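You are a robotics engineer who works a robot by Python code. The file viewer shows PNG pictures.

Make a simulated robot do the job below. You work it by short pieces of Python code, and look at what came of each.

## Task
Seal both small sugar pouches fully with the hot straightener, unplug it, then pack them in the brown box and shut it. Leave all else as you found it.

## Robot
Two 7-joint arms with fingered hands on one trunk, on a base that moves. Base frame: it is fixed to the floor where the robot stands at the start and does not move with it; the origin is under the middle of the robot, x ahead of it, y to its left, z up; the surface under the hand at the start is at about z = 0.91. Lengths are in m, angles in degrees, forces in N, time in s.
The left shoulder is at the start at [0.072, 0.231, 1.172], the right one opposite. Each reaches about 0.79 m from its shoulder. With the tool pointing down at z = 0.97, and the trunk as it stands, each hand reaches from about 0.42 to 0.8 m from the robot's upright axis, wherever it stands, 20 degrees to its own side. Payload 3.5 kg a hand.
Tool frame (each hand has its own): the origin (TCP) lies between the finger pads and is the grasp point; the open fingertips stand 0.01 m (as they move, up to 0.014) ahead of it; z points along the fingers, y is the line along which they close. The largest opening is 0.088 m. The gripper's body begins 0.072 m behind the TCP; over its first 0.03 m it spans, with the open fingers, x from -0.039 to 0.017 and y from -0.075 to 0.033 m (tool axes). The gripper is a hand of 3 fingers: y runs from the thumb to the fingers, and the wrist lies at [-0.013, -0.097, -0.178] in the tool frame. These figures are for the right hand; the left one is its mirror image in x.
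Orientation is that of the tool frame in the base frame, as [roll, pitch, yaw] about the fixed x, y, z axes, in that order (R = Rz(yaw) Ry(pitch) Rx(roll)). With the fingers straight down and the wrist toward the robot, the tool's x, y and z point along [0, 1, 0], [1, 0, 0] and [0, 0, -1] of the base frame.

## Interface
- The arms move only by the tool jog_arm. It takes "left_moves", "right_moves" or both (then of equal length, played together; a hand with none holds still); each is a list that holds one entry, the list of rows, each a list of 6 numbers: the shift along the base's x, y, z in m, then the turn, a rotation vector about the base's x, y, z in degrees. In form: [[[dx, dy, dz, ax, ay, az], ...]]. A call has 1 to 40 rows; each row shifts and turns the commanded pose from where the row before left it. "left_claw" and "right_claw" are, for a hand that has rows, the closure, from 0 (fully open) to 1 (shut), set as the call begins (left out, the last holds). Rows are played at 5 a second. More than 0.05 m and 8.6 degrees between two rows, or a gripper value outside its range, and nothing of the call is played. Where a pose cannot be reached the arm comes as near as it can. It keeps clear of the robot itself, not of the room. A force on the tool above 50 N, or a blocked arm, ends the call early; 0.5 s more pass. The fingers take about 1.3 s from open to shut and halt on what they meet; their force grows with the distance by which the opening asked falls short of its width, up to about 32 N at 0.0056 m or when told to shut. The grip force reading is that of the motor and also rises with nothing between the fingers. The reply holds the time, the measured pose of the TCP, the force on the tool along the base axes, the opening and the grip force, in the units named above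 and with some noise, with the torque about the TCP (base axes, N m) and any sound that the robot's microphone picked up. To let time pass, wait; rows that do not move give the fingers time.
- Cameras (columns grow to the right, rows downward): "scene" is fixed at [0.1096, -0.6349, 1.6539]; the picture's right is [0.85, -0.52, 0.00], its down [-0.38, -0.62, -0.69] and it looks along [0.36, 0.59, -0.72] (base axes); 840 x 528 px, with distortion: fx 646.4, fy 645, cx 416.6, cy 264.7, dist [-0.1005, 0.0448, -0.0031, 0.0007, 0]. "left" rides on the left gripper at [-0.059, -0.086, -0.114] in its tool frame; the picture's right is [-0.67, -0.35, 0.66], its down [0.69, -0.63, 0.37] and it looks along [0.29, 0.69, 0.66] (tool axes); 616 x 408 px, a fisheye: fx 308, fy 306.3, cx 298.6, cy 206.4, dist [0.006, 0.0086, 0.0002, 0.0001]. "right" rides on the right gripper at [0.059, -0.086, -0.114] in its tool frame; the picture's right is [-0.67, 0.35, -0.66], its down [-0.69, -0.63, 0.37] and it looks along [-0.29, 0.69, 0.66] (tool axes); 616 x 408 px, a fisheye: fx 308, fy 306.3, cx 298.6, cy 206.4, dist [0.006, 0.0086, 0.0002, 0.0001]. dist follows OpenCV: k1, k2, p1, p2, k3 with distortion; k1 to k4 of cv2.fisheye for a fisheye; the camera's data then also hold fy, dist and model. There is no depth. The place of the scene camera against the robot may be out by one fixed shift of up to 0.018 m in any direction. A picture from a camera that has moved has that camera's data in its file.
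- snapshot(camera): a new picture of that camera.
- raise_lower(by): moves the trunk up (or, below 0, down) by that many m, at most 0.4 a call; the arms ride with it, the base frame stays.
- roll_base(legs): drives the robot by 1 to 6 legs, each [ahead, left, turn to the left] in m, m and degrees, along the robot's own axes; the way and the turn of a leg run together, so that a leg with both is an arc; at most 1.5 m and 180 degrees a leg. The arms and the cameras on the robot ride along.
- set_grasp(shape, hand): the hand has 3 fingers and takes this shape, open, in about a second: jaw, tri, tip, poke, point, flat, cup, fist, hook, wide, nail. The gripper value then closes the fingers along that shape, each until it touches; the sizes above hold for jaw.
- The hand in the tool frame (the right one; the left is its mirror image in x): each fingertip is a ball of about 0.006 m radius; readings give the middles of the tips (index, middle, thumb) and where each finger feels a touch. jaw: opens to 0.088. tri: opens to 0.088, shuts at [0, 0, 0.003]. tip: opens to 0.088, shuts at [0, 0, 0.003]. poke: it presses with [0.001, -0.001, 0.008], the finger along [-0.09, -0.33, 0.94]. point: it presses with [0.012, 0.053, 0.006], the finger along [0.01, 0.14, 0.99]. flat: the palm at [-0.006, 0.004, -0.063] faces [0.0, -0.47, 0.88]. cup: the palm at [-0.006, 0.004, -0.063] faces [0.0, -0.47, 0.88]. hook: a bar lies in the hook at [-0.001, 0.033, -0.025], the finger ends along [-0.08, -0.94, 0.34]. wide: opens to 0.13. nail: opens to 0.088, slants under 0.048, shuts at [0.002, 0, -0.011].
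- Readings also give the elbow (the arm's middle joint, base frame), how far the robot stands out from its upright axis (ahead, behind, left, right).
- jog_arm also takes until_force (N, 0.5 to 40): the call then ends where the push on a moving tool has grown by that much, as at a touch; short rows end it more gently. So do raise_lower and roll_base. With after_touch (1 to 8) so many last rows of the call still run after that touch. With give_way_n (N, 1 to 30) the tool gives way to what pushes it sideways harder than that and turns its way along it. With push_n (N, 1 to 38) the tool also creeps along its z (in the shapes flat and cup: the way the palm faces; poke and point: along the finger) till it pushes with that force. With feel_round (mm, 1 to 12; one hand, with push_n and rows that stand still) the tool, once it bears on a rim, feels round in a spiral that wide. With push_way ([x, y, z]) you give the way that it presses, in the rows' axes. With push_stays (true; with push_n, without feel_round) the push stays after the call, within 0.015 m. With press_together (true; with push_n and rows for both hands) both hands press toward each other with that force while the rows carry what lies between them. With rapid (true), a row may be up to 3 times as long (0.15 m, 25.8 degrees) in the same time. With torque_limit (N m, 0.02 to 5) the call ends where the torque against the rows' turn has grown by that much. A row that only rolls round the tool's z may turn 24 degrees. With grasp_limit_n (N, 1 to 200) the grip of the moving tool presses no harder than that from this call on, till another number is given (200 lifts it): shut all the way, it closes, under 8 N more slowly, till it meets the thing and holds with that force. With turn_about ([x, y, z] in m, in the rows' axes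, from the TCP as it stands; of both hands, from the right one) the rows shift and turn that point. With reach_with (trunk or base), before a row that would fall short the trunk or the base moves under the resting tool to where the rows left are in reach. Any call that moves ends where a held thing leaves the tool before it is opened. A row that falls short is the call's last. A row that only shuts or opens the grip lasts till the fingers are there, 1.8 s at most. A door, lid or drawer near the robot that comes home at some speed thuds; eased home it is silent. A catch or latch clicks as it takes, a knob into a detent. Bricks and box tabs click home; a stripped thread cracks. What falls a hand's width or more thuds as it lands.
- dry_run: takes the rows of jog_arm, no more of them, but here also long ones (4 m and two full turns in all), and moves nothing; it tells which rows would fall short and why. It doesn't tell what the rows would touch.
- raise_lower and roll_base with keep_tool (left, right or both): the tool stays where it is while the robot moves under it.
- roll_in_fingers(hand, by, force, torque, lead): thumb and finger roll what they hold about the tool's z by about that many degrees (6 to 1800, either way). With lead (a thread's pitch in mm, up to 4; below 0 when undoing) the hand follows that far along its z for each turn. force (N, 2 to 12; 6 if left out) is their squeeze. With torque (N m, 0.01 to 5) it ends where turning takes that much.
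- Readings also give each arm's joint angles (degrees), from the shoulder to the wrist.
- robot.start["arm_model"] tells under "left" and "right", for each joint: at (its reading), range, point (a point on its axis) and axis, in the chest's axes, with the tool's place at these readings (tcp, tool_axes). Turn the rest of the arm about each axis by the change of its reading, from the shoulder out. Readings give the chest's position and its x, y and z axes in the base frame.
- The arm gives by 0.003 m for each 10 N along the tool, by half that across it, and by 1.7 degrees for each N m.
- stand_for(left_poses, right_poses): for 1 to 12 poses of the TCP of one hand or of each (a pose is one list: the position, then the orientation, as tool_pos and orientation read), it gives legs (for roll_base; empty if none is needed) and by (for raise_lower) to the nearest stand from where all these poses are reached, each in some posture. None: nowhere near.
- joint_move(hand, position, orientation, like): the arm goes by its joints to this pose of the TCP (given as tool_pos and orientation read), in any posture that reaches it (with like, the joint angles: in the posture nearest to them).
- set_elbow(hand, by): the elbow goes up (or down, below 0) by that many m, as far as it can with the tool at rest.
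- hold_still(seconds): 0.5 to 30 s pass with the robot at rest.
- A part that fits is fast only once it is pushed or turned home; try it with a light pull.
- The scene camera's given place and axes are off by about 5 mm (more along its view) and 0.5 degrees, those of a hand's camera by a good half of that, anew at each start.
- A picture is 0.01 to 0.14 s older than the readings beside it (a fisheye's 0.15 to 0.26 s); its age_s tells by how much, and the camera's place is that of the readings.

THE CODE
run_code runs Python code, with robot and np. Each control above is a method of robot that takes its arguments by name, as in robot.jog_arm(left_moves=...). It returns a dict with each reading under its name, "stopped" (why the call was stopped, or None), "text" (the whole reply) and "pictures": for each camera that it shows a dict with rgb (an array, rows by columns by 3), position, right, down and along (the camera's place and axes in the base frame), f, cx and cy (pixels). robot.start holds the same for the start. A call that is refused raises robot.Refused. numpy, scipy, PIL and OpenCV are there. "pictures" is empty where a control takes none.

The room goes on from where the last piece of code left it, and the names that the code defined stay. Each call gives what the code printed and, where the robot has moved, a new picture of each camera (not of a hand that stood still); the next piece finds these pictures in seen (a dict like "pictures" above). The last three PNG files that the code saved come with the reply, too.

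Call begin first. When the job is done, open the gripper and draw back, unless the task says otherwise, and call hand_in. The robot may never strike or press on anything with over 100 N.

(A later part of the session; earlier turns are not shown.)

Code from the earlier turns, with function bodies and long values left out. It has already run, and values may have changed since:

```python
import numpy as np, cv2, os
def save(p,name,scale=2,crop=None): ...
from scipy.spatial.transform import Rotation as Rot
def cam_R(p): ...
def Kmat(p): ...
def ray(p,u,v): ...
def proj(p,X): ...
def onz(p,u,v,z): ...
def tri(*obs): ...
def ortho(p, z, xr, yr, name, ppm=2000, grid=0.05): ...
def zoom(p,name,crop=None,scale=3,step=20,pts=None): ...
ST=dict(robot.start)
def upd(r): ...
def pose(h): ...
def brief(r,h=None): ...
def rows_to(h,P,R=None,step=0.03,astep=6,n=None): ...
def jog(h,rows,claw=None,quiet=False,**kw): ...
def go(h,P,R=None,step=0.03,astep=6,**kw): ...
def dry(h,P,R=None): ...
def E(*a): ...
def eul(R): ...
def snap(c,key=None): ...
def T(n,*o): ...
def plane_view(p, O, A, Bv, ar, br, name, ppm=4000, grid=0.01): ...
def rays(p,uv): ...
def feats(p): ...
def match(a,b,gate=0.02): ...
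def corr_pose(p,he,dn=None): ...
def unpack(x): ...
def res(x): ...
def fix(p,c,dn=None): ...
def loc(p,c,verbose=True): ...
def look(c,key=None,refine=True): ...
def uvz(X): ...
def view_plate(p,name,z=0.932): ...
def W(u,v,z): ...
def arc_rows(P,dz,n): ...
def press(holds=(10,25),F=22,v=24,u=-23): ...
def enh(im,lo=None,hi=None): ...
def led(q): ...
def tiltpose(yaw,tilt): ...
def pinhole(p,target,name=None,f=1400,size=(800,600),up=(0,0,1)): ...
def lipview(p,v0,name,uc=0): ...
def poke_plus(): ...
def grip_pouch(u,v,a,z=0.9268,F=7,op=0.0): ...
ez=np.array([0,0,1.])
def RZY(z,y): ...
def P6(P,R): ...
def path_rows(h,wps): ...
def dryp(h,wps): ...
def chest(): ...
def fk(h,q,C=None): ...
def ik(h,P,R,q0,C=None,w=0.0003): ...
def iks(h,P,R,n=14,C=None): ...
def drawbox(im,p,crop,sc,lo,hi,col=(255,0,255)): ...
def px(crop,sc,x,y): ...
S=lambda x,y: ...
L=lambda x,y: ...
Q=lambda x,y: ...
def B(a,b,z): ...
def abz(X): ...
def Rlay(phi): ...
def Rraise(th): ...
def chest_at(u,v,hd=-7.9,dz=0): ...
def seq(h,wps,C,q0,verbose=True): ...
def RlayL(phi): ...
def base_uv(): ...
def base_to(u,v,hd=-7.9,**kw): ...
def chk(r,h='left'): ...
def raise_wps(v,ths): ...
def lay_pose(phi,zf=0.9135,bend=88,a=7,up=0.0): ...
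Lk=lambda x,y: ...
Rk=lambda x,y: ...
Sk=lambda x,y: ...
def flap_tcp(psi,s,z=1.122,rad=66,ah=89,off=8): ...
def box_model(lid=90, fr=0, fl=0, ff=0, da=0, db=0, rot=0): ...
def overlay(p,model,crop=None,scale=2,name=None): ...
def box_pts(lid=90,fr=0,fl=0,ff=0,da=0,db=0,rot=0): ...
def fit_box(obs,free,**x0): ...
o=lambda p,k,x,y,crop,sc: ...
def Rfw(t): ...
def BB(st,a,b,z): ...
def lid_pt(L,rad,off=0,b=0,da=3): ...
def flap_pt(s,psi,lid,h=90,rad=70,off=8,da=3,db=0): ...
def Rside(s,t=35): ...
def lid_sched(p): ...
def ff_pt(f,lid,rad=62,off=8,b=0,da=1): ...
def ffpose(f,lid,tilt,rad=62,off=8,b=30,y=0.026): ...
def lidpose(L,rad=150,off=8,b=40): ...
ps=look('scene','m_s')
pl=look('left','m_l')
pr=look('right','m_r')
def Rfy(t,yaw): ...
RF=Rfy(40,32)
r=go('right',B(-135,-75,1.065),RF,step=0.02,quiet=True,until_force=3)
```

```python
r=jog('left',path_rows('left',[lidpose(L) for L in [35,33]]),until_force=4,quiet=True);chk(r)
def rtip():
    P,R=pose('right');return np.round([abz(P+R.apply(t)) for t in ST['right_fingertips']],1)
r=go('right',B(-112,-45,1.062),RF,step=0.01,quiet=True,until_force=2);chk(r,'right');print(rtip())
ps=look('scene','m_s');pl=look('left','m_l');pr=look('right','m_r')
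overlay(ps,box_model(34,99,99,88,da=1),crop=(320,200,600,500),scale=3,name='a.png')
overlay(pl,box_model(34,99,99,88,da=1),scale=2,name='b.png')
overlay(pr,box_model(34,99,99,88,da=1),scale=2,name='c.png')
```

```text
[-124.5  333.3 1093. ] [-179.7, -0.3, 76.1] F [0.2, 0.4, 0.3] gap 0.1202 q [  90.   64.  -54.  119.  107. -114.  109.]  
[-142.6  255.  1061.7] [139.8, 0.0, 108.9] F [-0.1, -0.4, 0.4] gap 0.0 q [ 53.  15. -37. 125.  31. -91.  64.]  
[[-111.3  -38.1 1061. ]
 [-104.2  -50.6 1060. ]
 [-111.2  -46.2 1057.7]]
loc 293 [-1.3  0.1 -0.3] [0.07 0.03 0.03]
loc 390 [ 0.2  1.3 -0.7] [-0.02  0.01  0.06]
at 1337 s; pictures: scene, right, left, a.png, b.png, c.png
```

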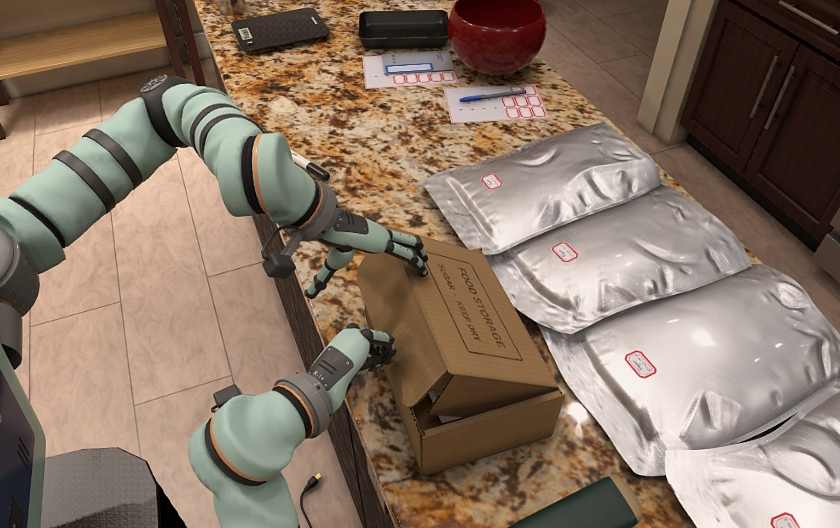

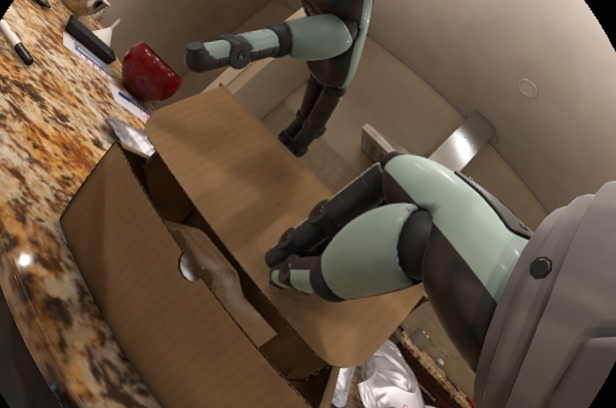

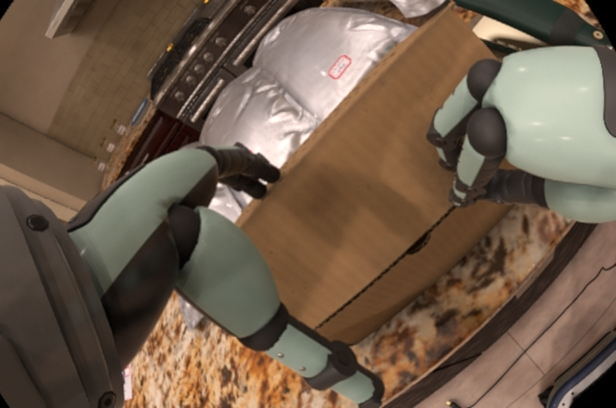

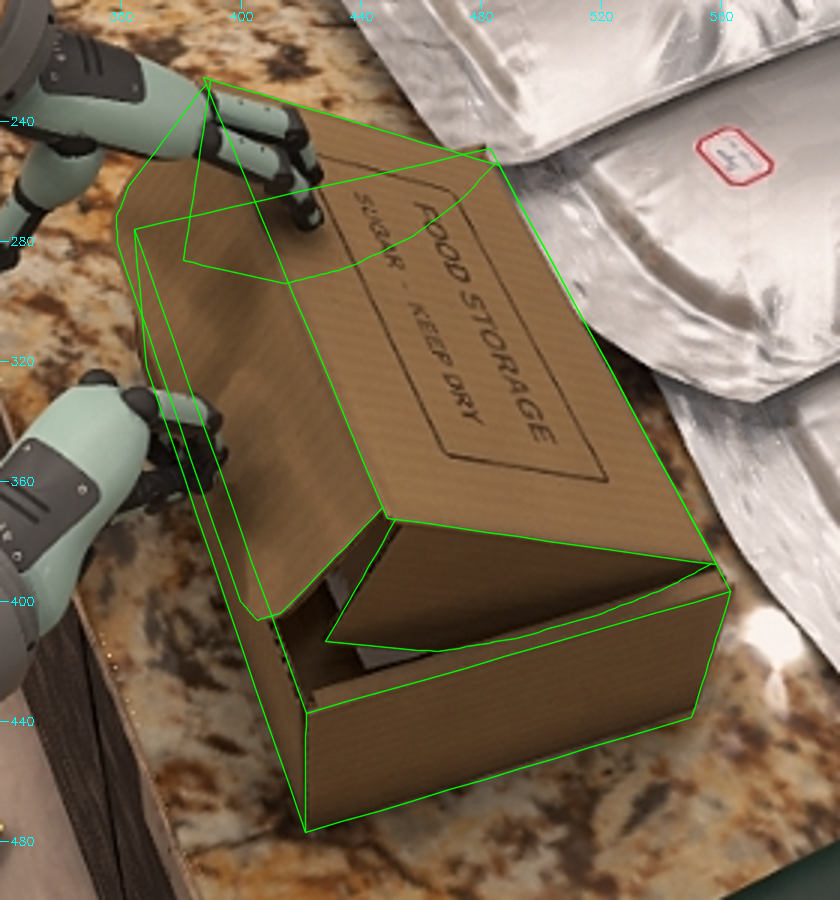

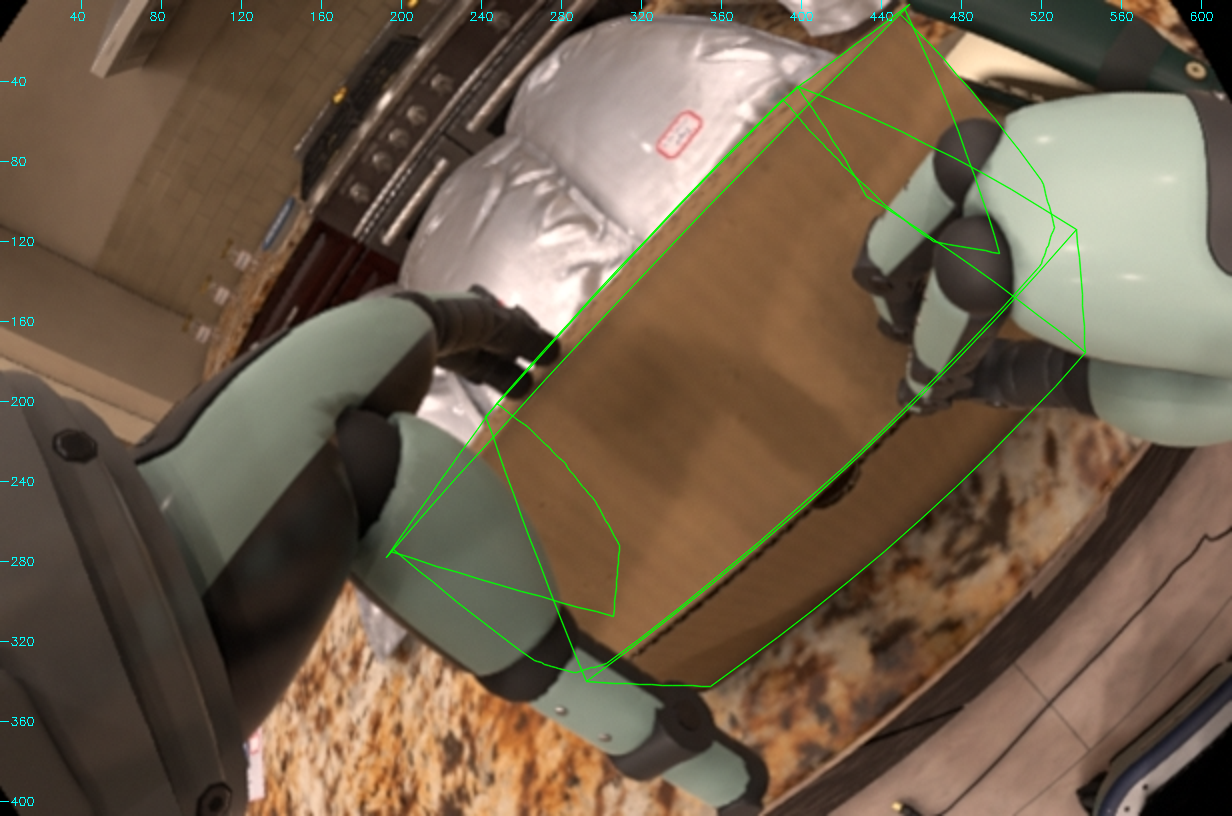

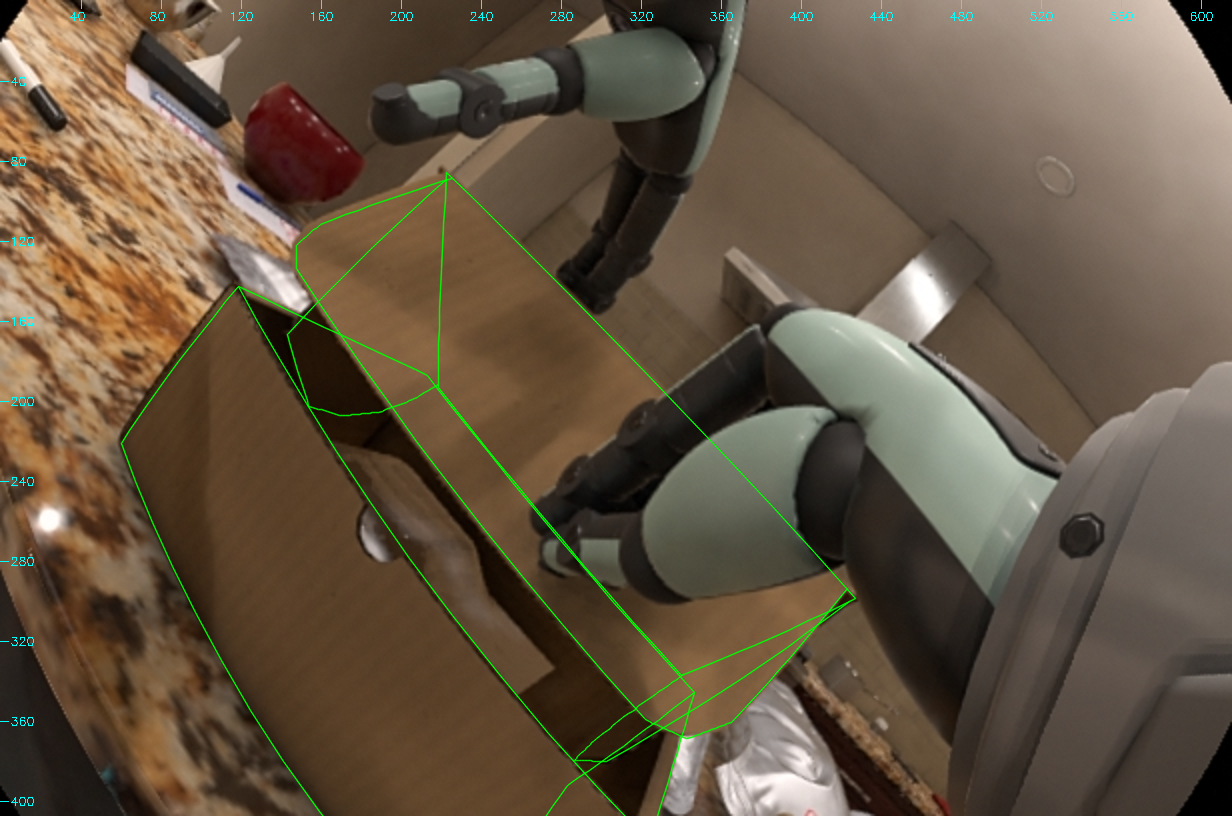

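```python
r=jog('right',path_rows('right',[(B(a,-38,z),RF) for a,z in [(-107,1.059),(-102,1.056),(-97,1.053),(-93,1.051),(-89,1.049),(-86,1.047)]]),quiet=True,until_force=2.5);chk(r,'right');print(rtip(),r['left_wrist_force'])
ps=look('scene','m_s');pl=look('left','m_l');pr=look('right','m_r')
M=box_model(34,99,99,107,da=1)
overlay(ps,M,crop=(320,200,600,500),scale=3,name='a.png')
overlay(pl,M,scale=2,name='b.png')
overlay(pr,M,scale=2,name='c.png')
```

```text
[-116.6  257.9 1047.4] [140.2, -0.3, 108.4] F [-1.7, 1.2, 0.6] gap 0.0 q [ 53.  15. -38. 119.  28. -84.  63.]  
[[ -86.9  -34.6 1044.9]
 [ -78.7  -44.6 1045.5]
 [ -86.8  -41.1 1041.9]] [0.4, 0.0, -0.1]
loc 290 [-1.2 -0.1 -0.1] [0.07 0.05 0.02]
loc 340 [-0.3  2.3  0.4] [ 0.06 -0.06  0.06]
at 1343 s; pictures: scene, right, a.png, b.png, c.png
```

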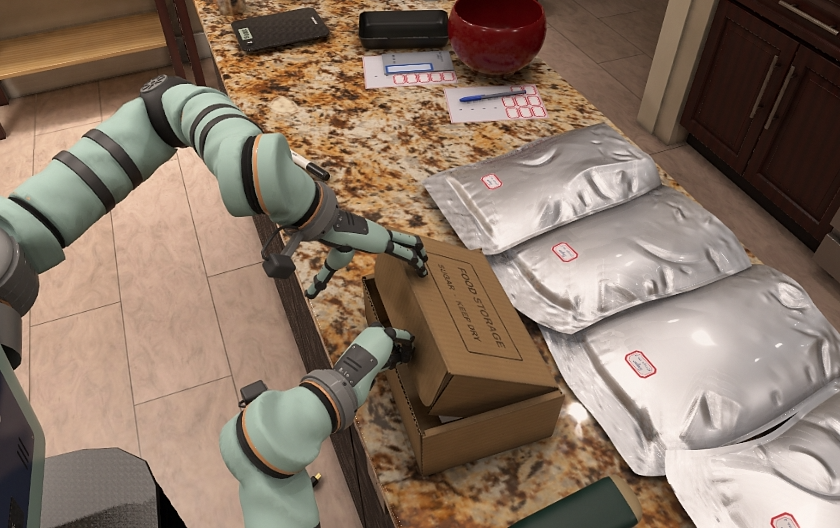

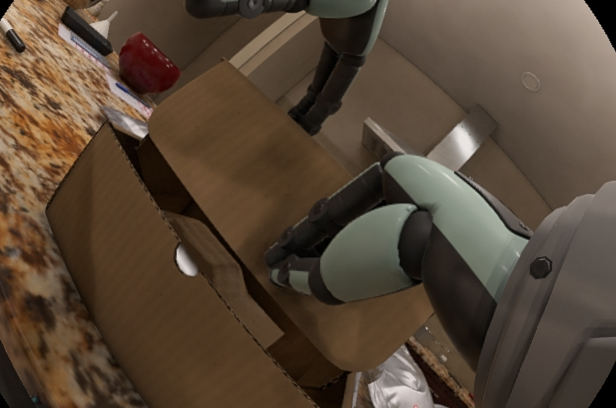

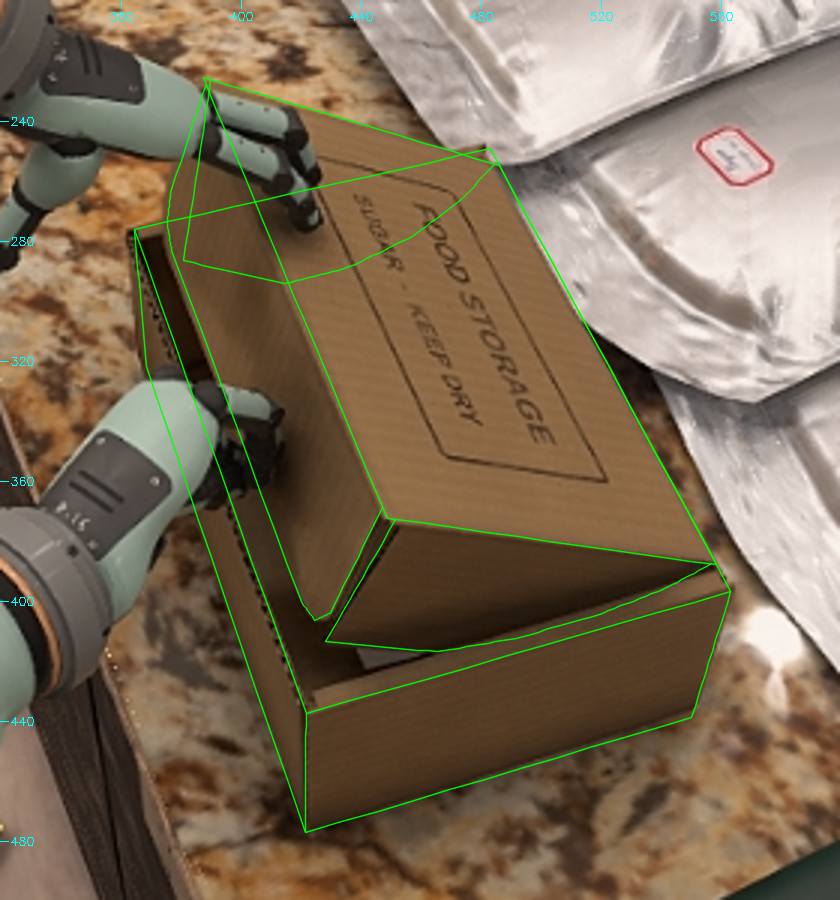

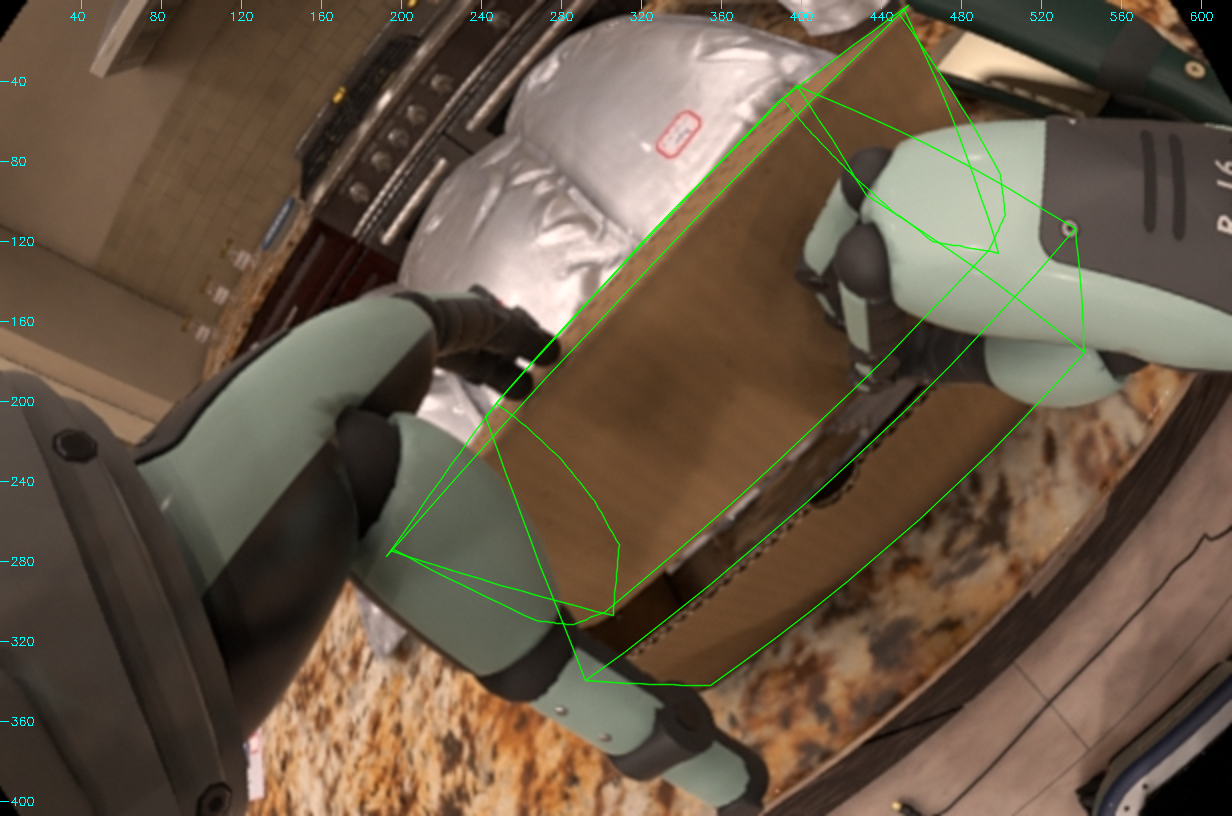

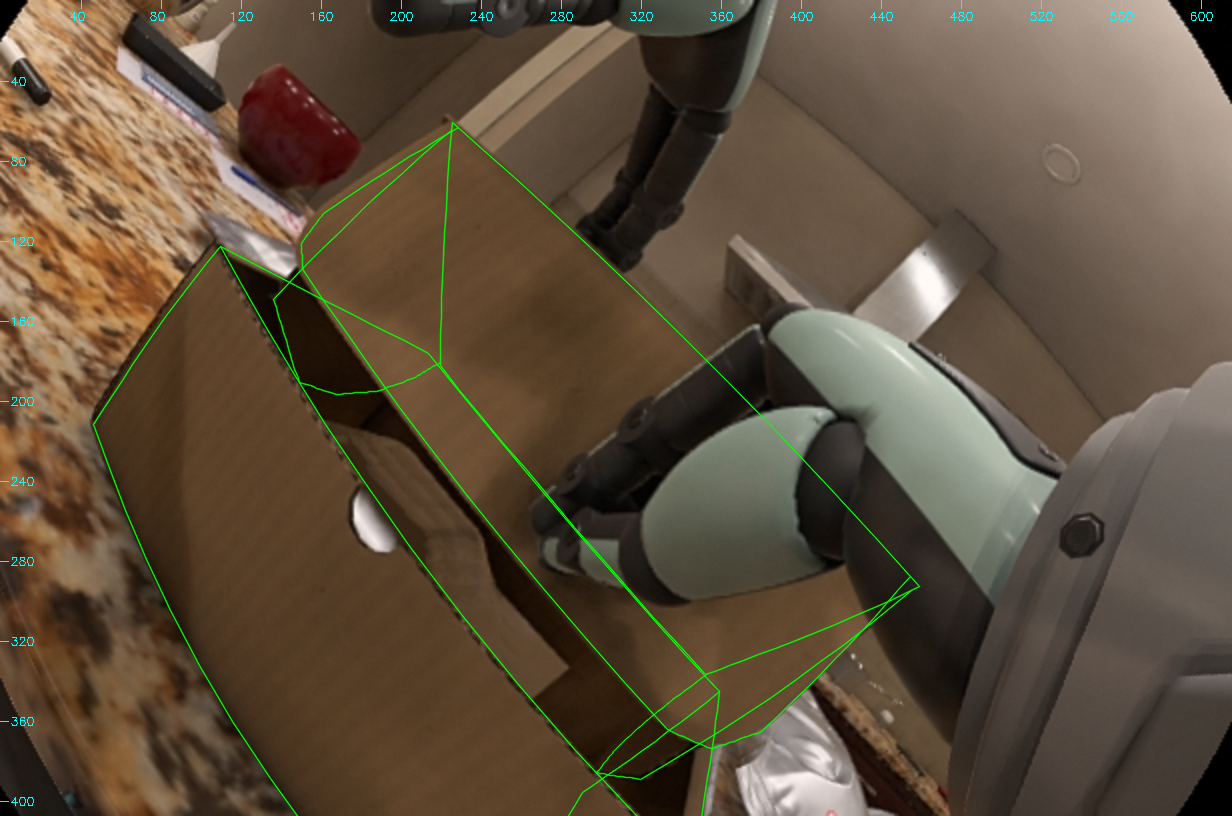

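```python
Ls=[31.5,30,28.5,27,25.5,24,23]
lr=path_rows('left',[lidpose(L) for L in Ls])
rr=path_rows('right',[(B(-86-2.0*i/6,-38,1.045-0.012*i/6),RF) for i in range(7)])
r=robot.jog_arm(left_moves=[lr],right_moves=[rr],until_force=3.5);upd(r);chk(r,'left');chk(r,'right');print(rtip())
ps=look('scene','m_s');pl=look('left','m_l');pr=look('right','m_r')
M=box_model(24,99,99,109,da=1)
overlay(ps,M,crop=(320,200,600,500),scale=3,name='a.png')
overlay(pl,M,scale=2,name='b.png')
```

```text
[-134.2  338.4 1070.4] [179.7, 0.3, 76.6] F [0.9, -1.5, 1.6] gap 0.1195 q [  87.   66.  -54.  123.  103. -111.  111.]  
[-117.8  260.  1032.7] [139.9, 0.1, 108.3] F [-3.2, -0.5, -1.2] gap 0.0 q [ 52.  16. -40. 119.  25. -82.  64.]  
[[ -88.   -29.9 1031.8]
 [ -80.9  -44.3 1032.2]
 [ -86.9  -38.2 1029.9]]
loc 337 [-1.9  0.9  2. ] [0.05 0.04 0.04]
loc 330 [-0.2  1.1 -0.2] [ 0.02 -0.06  0.12]
at 1349 s; pictures: scene, right, left, a.png, b.png
```

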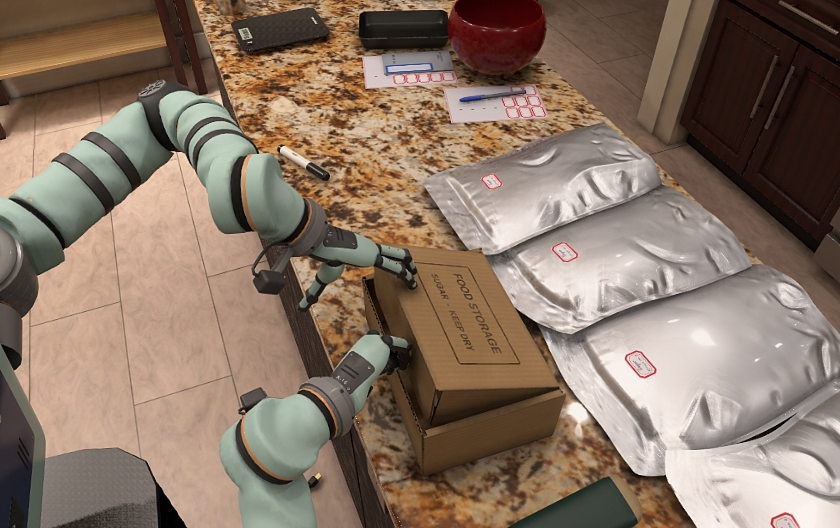

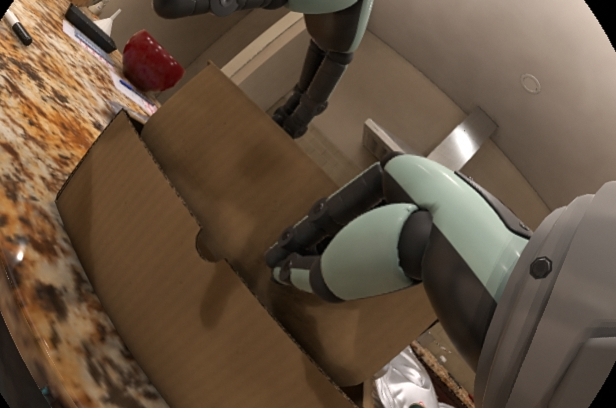

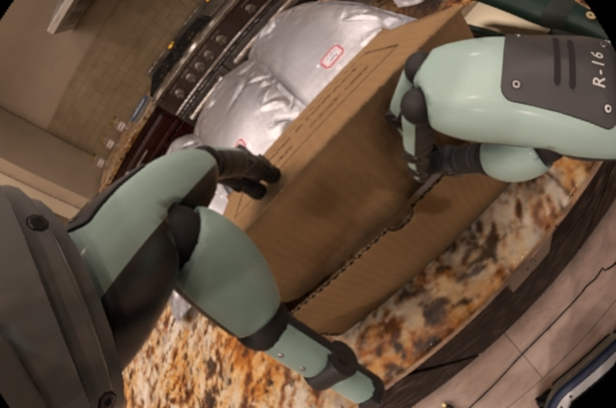

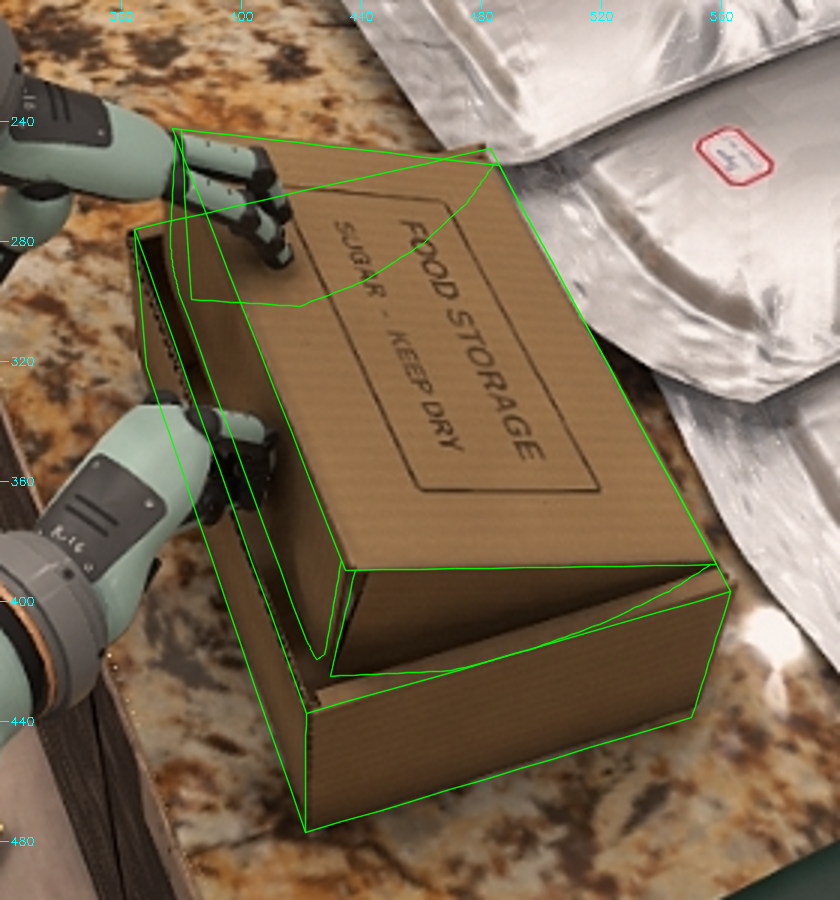

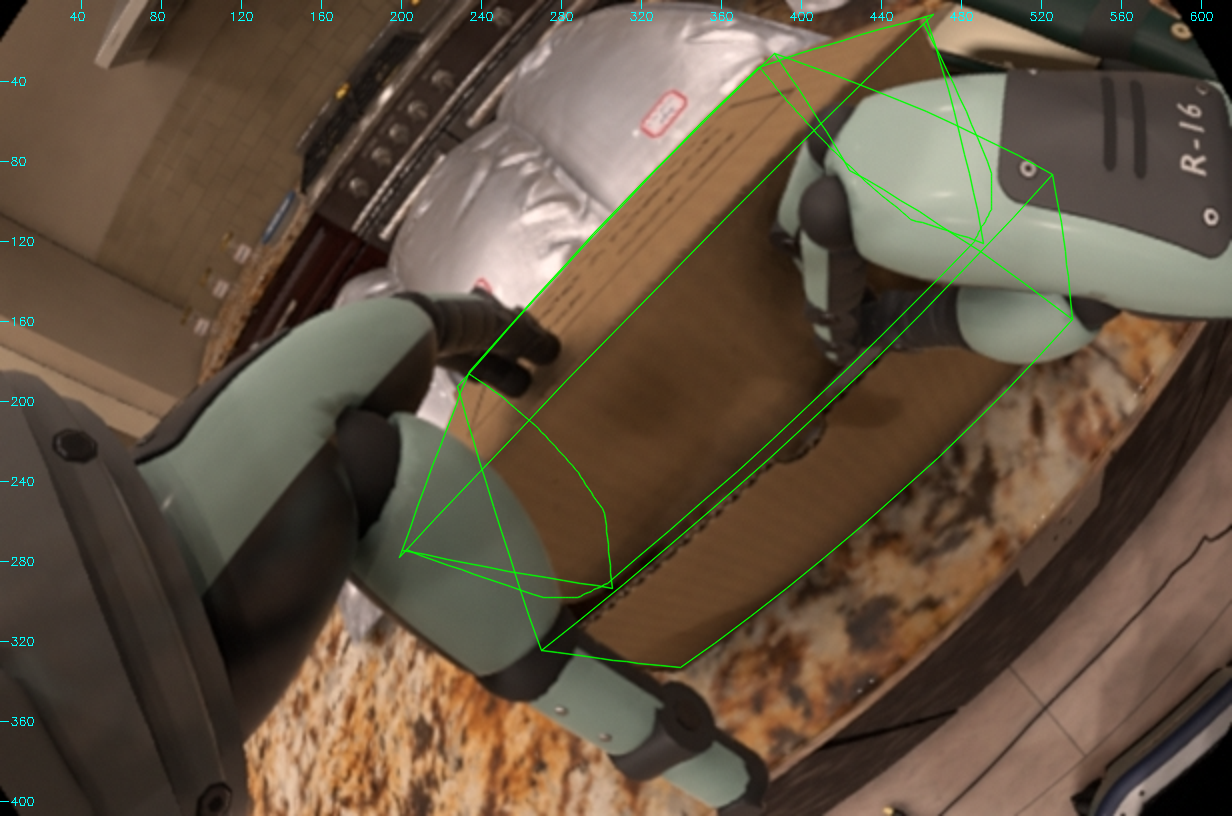

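```python
Ls=[22,21,20,19]
lr=path_rows('left',[lidpose(L) for L in Ls])
rr=path_rows('right',[(B(a,-38,1.032),RF) for a in [-89,-90.5,-92,-94]])
r=robot.jog_arm(left_moves=[lr],right_moves=[rr],until_force=3.5);upd(r);chk(r,'left');chk(r,'right')
r=go('right',B(-125,-50,1.04),RF,step=0.006,quiet=True);chk(r,'right');print(r['left_wrist_force'])
r=go('right',B(-135,-140,1.07),RF,step=0.02,quiet=True);chk(r,'right')
ps=look('scene','m_s');pl=look('left','m_l');pr=look('right','m_r')
M=box_model(20,99,99,104,da=1)
overlay(ps,M,crop=(320,200,600,500),scale=3,name='a.png')
```

```text
[-140.1  338.7 1059.4] [-179.9, 0.2, 76.4] F [1.8, -0.6, 0.9] gap 0.1203 q [  86.   66.  -55.  125.  102. -111.  112.]  
[-123.9  259.3 1032.8] [140.0, 0.1, 108.3] F [-0.7, -0.1, 0.1] gap 0.0 q [ 52.  16. -40. 120.  25. -83.  64.]  
[-157.2  251.4 1039. ] [140.0, 0.1, 108.7] F [0.2, 0.3, -1.4] gap 0.0 q [ 49.  16. -40. 128.  27. -90.  65.]  
[0.0, -0.4, 1.7]
[-173.6  162.1 1070. ] [140.2, -0.3, 108.5] F [0.3, -0.3, 0.1] gap 0.0 q [ 45.  28. -26. 140.  45. -94.  63.]  
loc 617 [0.1 0.5 0.6] [0.05 0.03 0.02]
loc 748 [-0.1 -0.7  0.3] [-0.04  0.01  0.04]
at 1357 s; pictures: scene, right, left, a.png
```

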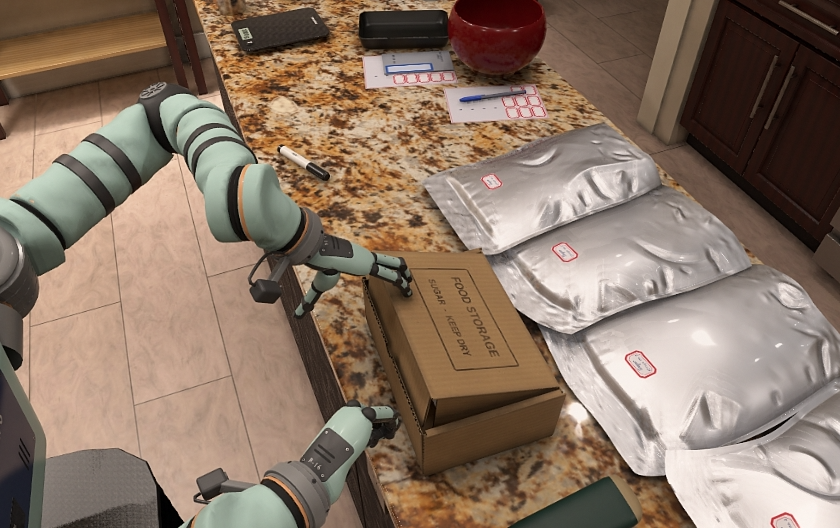

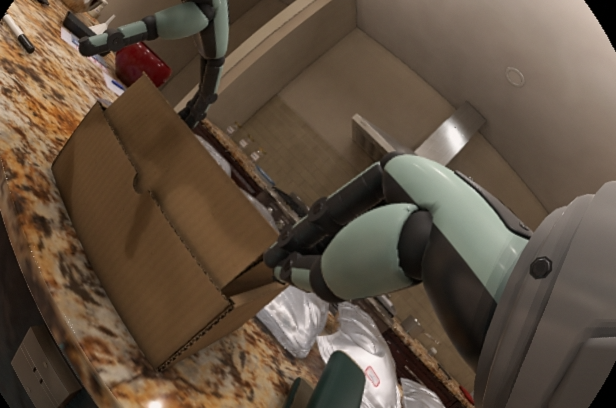

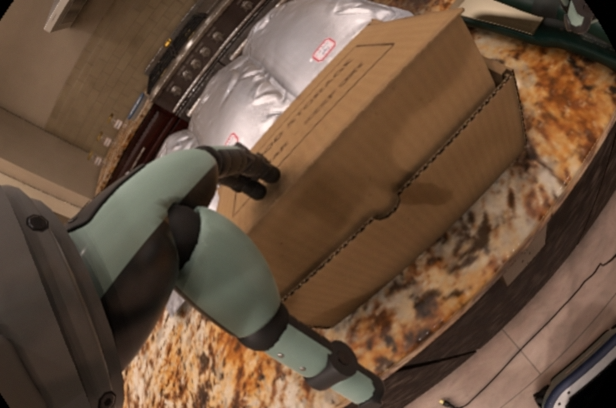

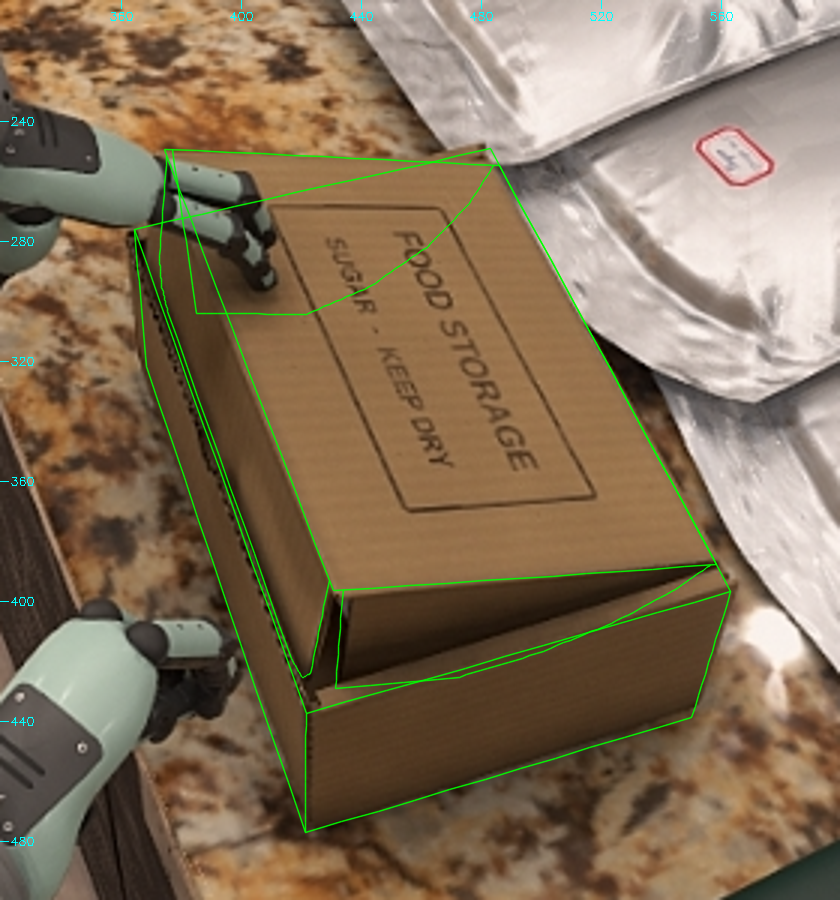

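```python
for Ls in [[17,15,13,11],[9,7,5,4],[3,2,1]]:
    r=jog('left',path_rows('left',[lidpose(L) for L in Ls]),until_force=6,quiet=True)
    if not chk(r): break
ps=look('scene','m_s');pl=look('left','m_l');pr=look('right','m_r')
M=box_model(2,99,99,92,da=1)
overlay(ps,M[:],crop=(320,200,600,500),scale=3,name='a.png');zoom(ps,'b.png',crop=(320,200,600,500),scale=3,step=40);zoom(pr,'c.png',crop=(20,60,340,400),scale=3,step=40)
```

```text
[-147.8  338.8 1040.3] [179.9, -0.3, 76.5] F [0.6, 0.1, 0.6] gap 0.1211 q [  84.   66.  -56.  128.  100. -111.  114.]  
[-150.2  337.1 1022.1] [-179.9, 0.2, 76.6] F [0.7, 0.5, 1.0] gap 0.1203 q [  82.   65.  -56.  129.   96. -109.  115.]  
[-151.4  340.9 1013.5] [179.9, -0.3, 76.1] F [-0.4, -0.5, 1.6] gap 0.1206 q [  80.   65.  -57.  129.   94. -109.  114.]  
loc 568 [-1.   0.3 -0.5] [ 0.1  -0.   -0.07]
loc 771 [ 0.1 -0.4  0.3] [-0.05  0.02  0.04]
at 1363 s; pictures: scene, left, a.png, b.png, c.png
```

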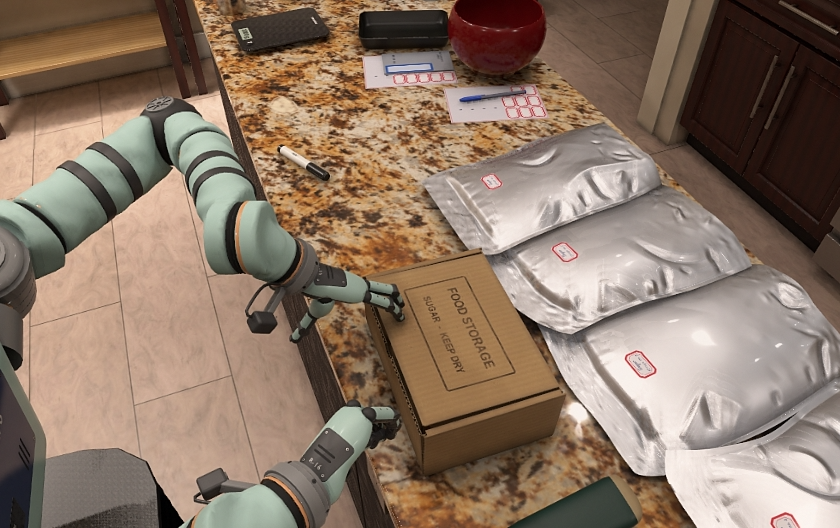

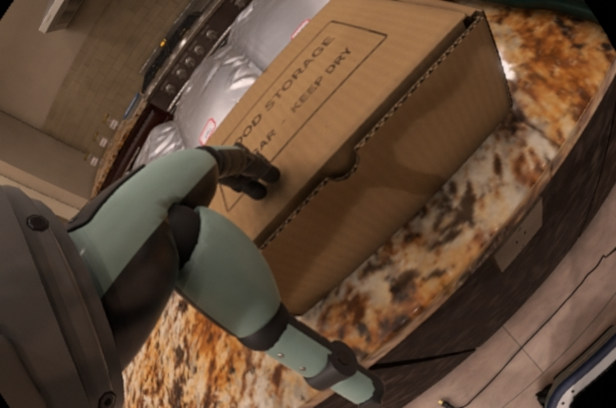

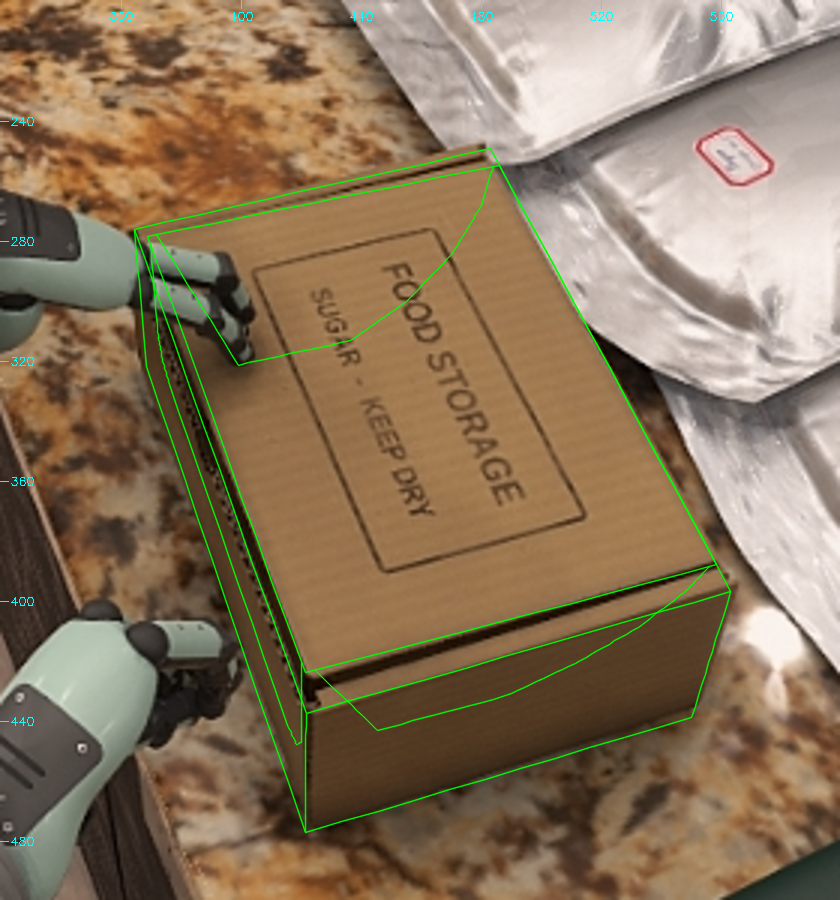

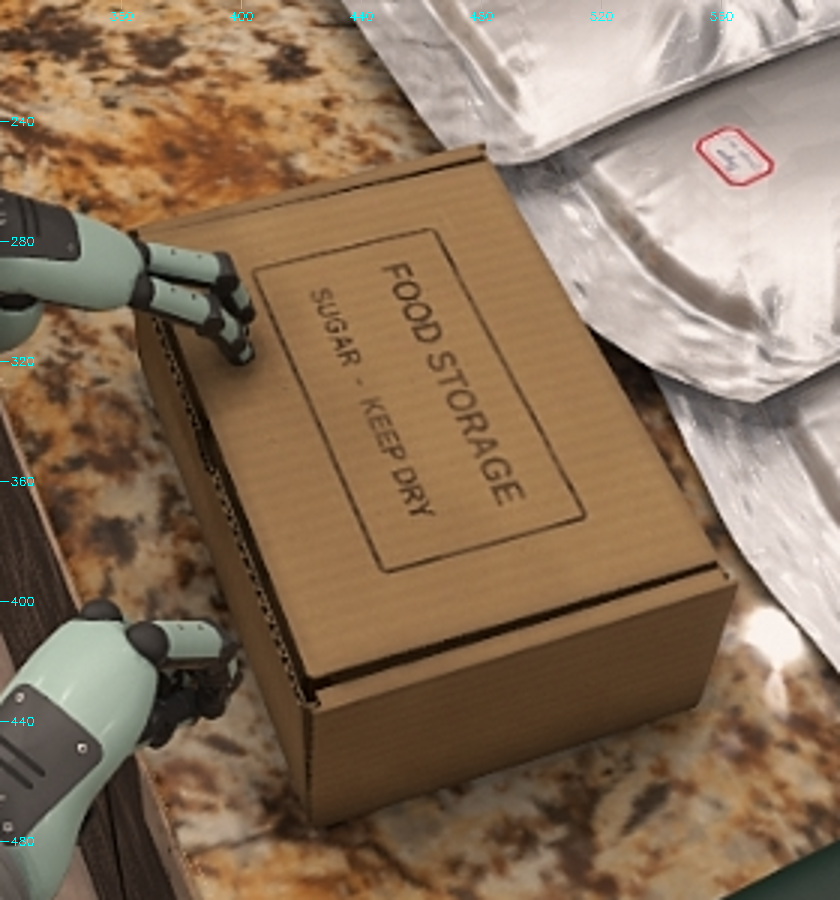

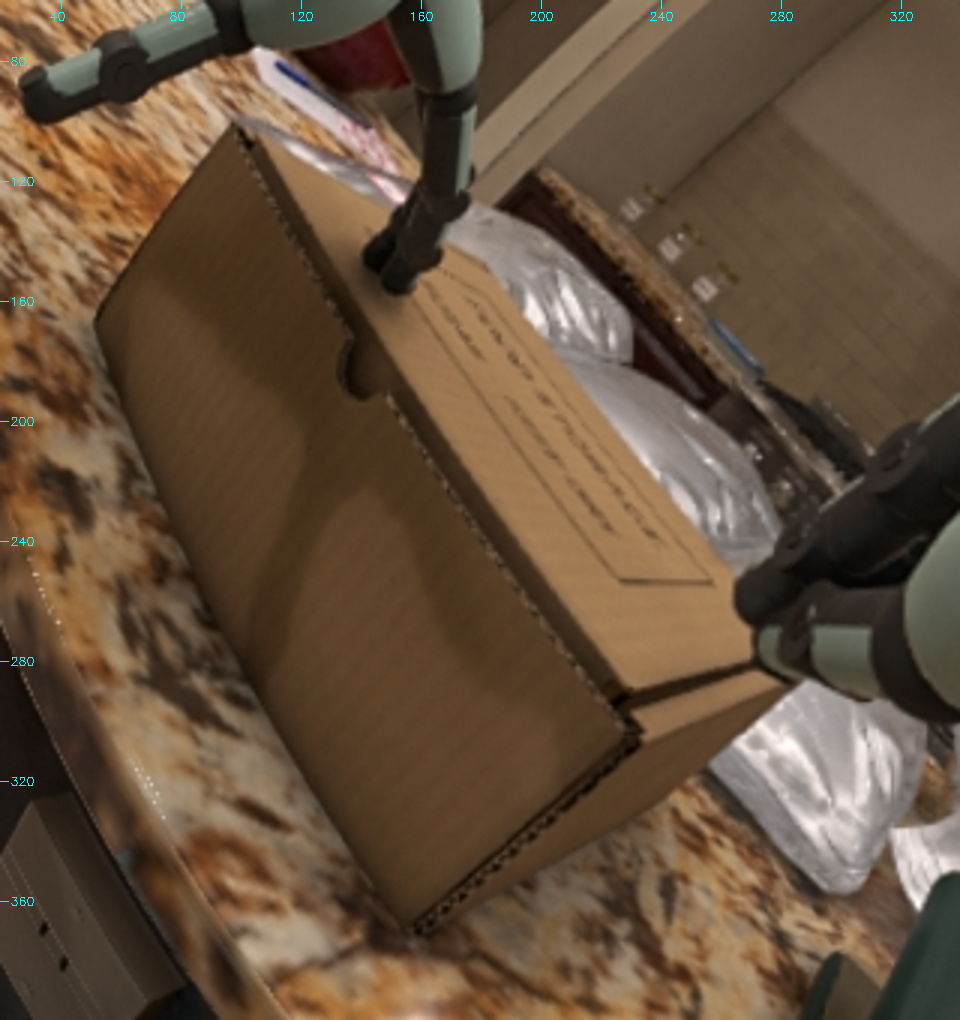

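```python
for i in range(5):
    r=jog('left',[[0,0,-0.001,0,0,0]]*2+[[0,0,0,0,0,0]]*3,until_force=5,quiet=True);ok=chk(r);print('   ',r.get('left_mean force'),r.get('left_touch'))
    if not ok or r['left_wrist_force'][2]>5.5: break
ps=look('scene','m_s');pl=look('left','m_l');pr=look('right','m_r')
zoom(ps,'b.png',crop=(320,200,600,500),scale=3,step=40);zoom(pr,'c.png',crop=(20,60,340,400),scale=3,step=40)
```

```text
[-151.2  338.7 1012.7] [179.9, -0.3, 76.2] F [0.2, 0.2, 1.0] gap 0.12 q [  80.   65.  -57.  129.   94. -109.  114.]  
    [-0.2, -0.3, 0.83] [None, [0.0073, 0.0697, -0.001], None]
[-151.1  339.8 1009.5] [179.9, -0.3, 76.1] F [-0.1, 0.0, 1.5] gap 0.1205 q [  80.   65.  -57.  129.   94. -108.  114.]  
    [0.25, -0.63, 0.58] [None, [0.0071, 0.0688, -0.0008], None]
[-151.5  338.7 1007.9] [180.0, -0.3, 76.2] F [0.0, 0.3, 1.1] gap 0.1205 q [  80.   65.  -57.  130.   93. -108.  114.]  
    [0.37, 0.1, 0.69] [None, [0.0056, 0.0685, -0.0011], None]
[-150.9  340.1 1005.3] [180.0, -0.3, 76.1] F [0.2, -0.5, 1.0] gap 0.1202 q [  79.   65.  -57.  129.   93. -108.  114.]  
    [-0.11, -0.21, 0.66] [None, [0.0066, 0.0692, -0.0011], None]
[-149.7  339.7 1003.4] [179.9, -0.3, 76.2] F [-0.1, 0.6, 0.3] gap 0.1203 q [  79.   65.  -57.  130.   92. -108.  114.]  
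    [0.09, 0.02, 0.87] [None, [0.0076, 0.0696, -0.0008], None]
loc 530 [-1.   0.7  1. ] [ 0.03 -0.    0.1 ]
loc 680 [ 0.1 -0.5  0.3] [-0.05  0.03  0.04]
at 1375 s; pictures: scene, left, b.png, c.png
```

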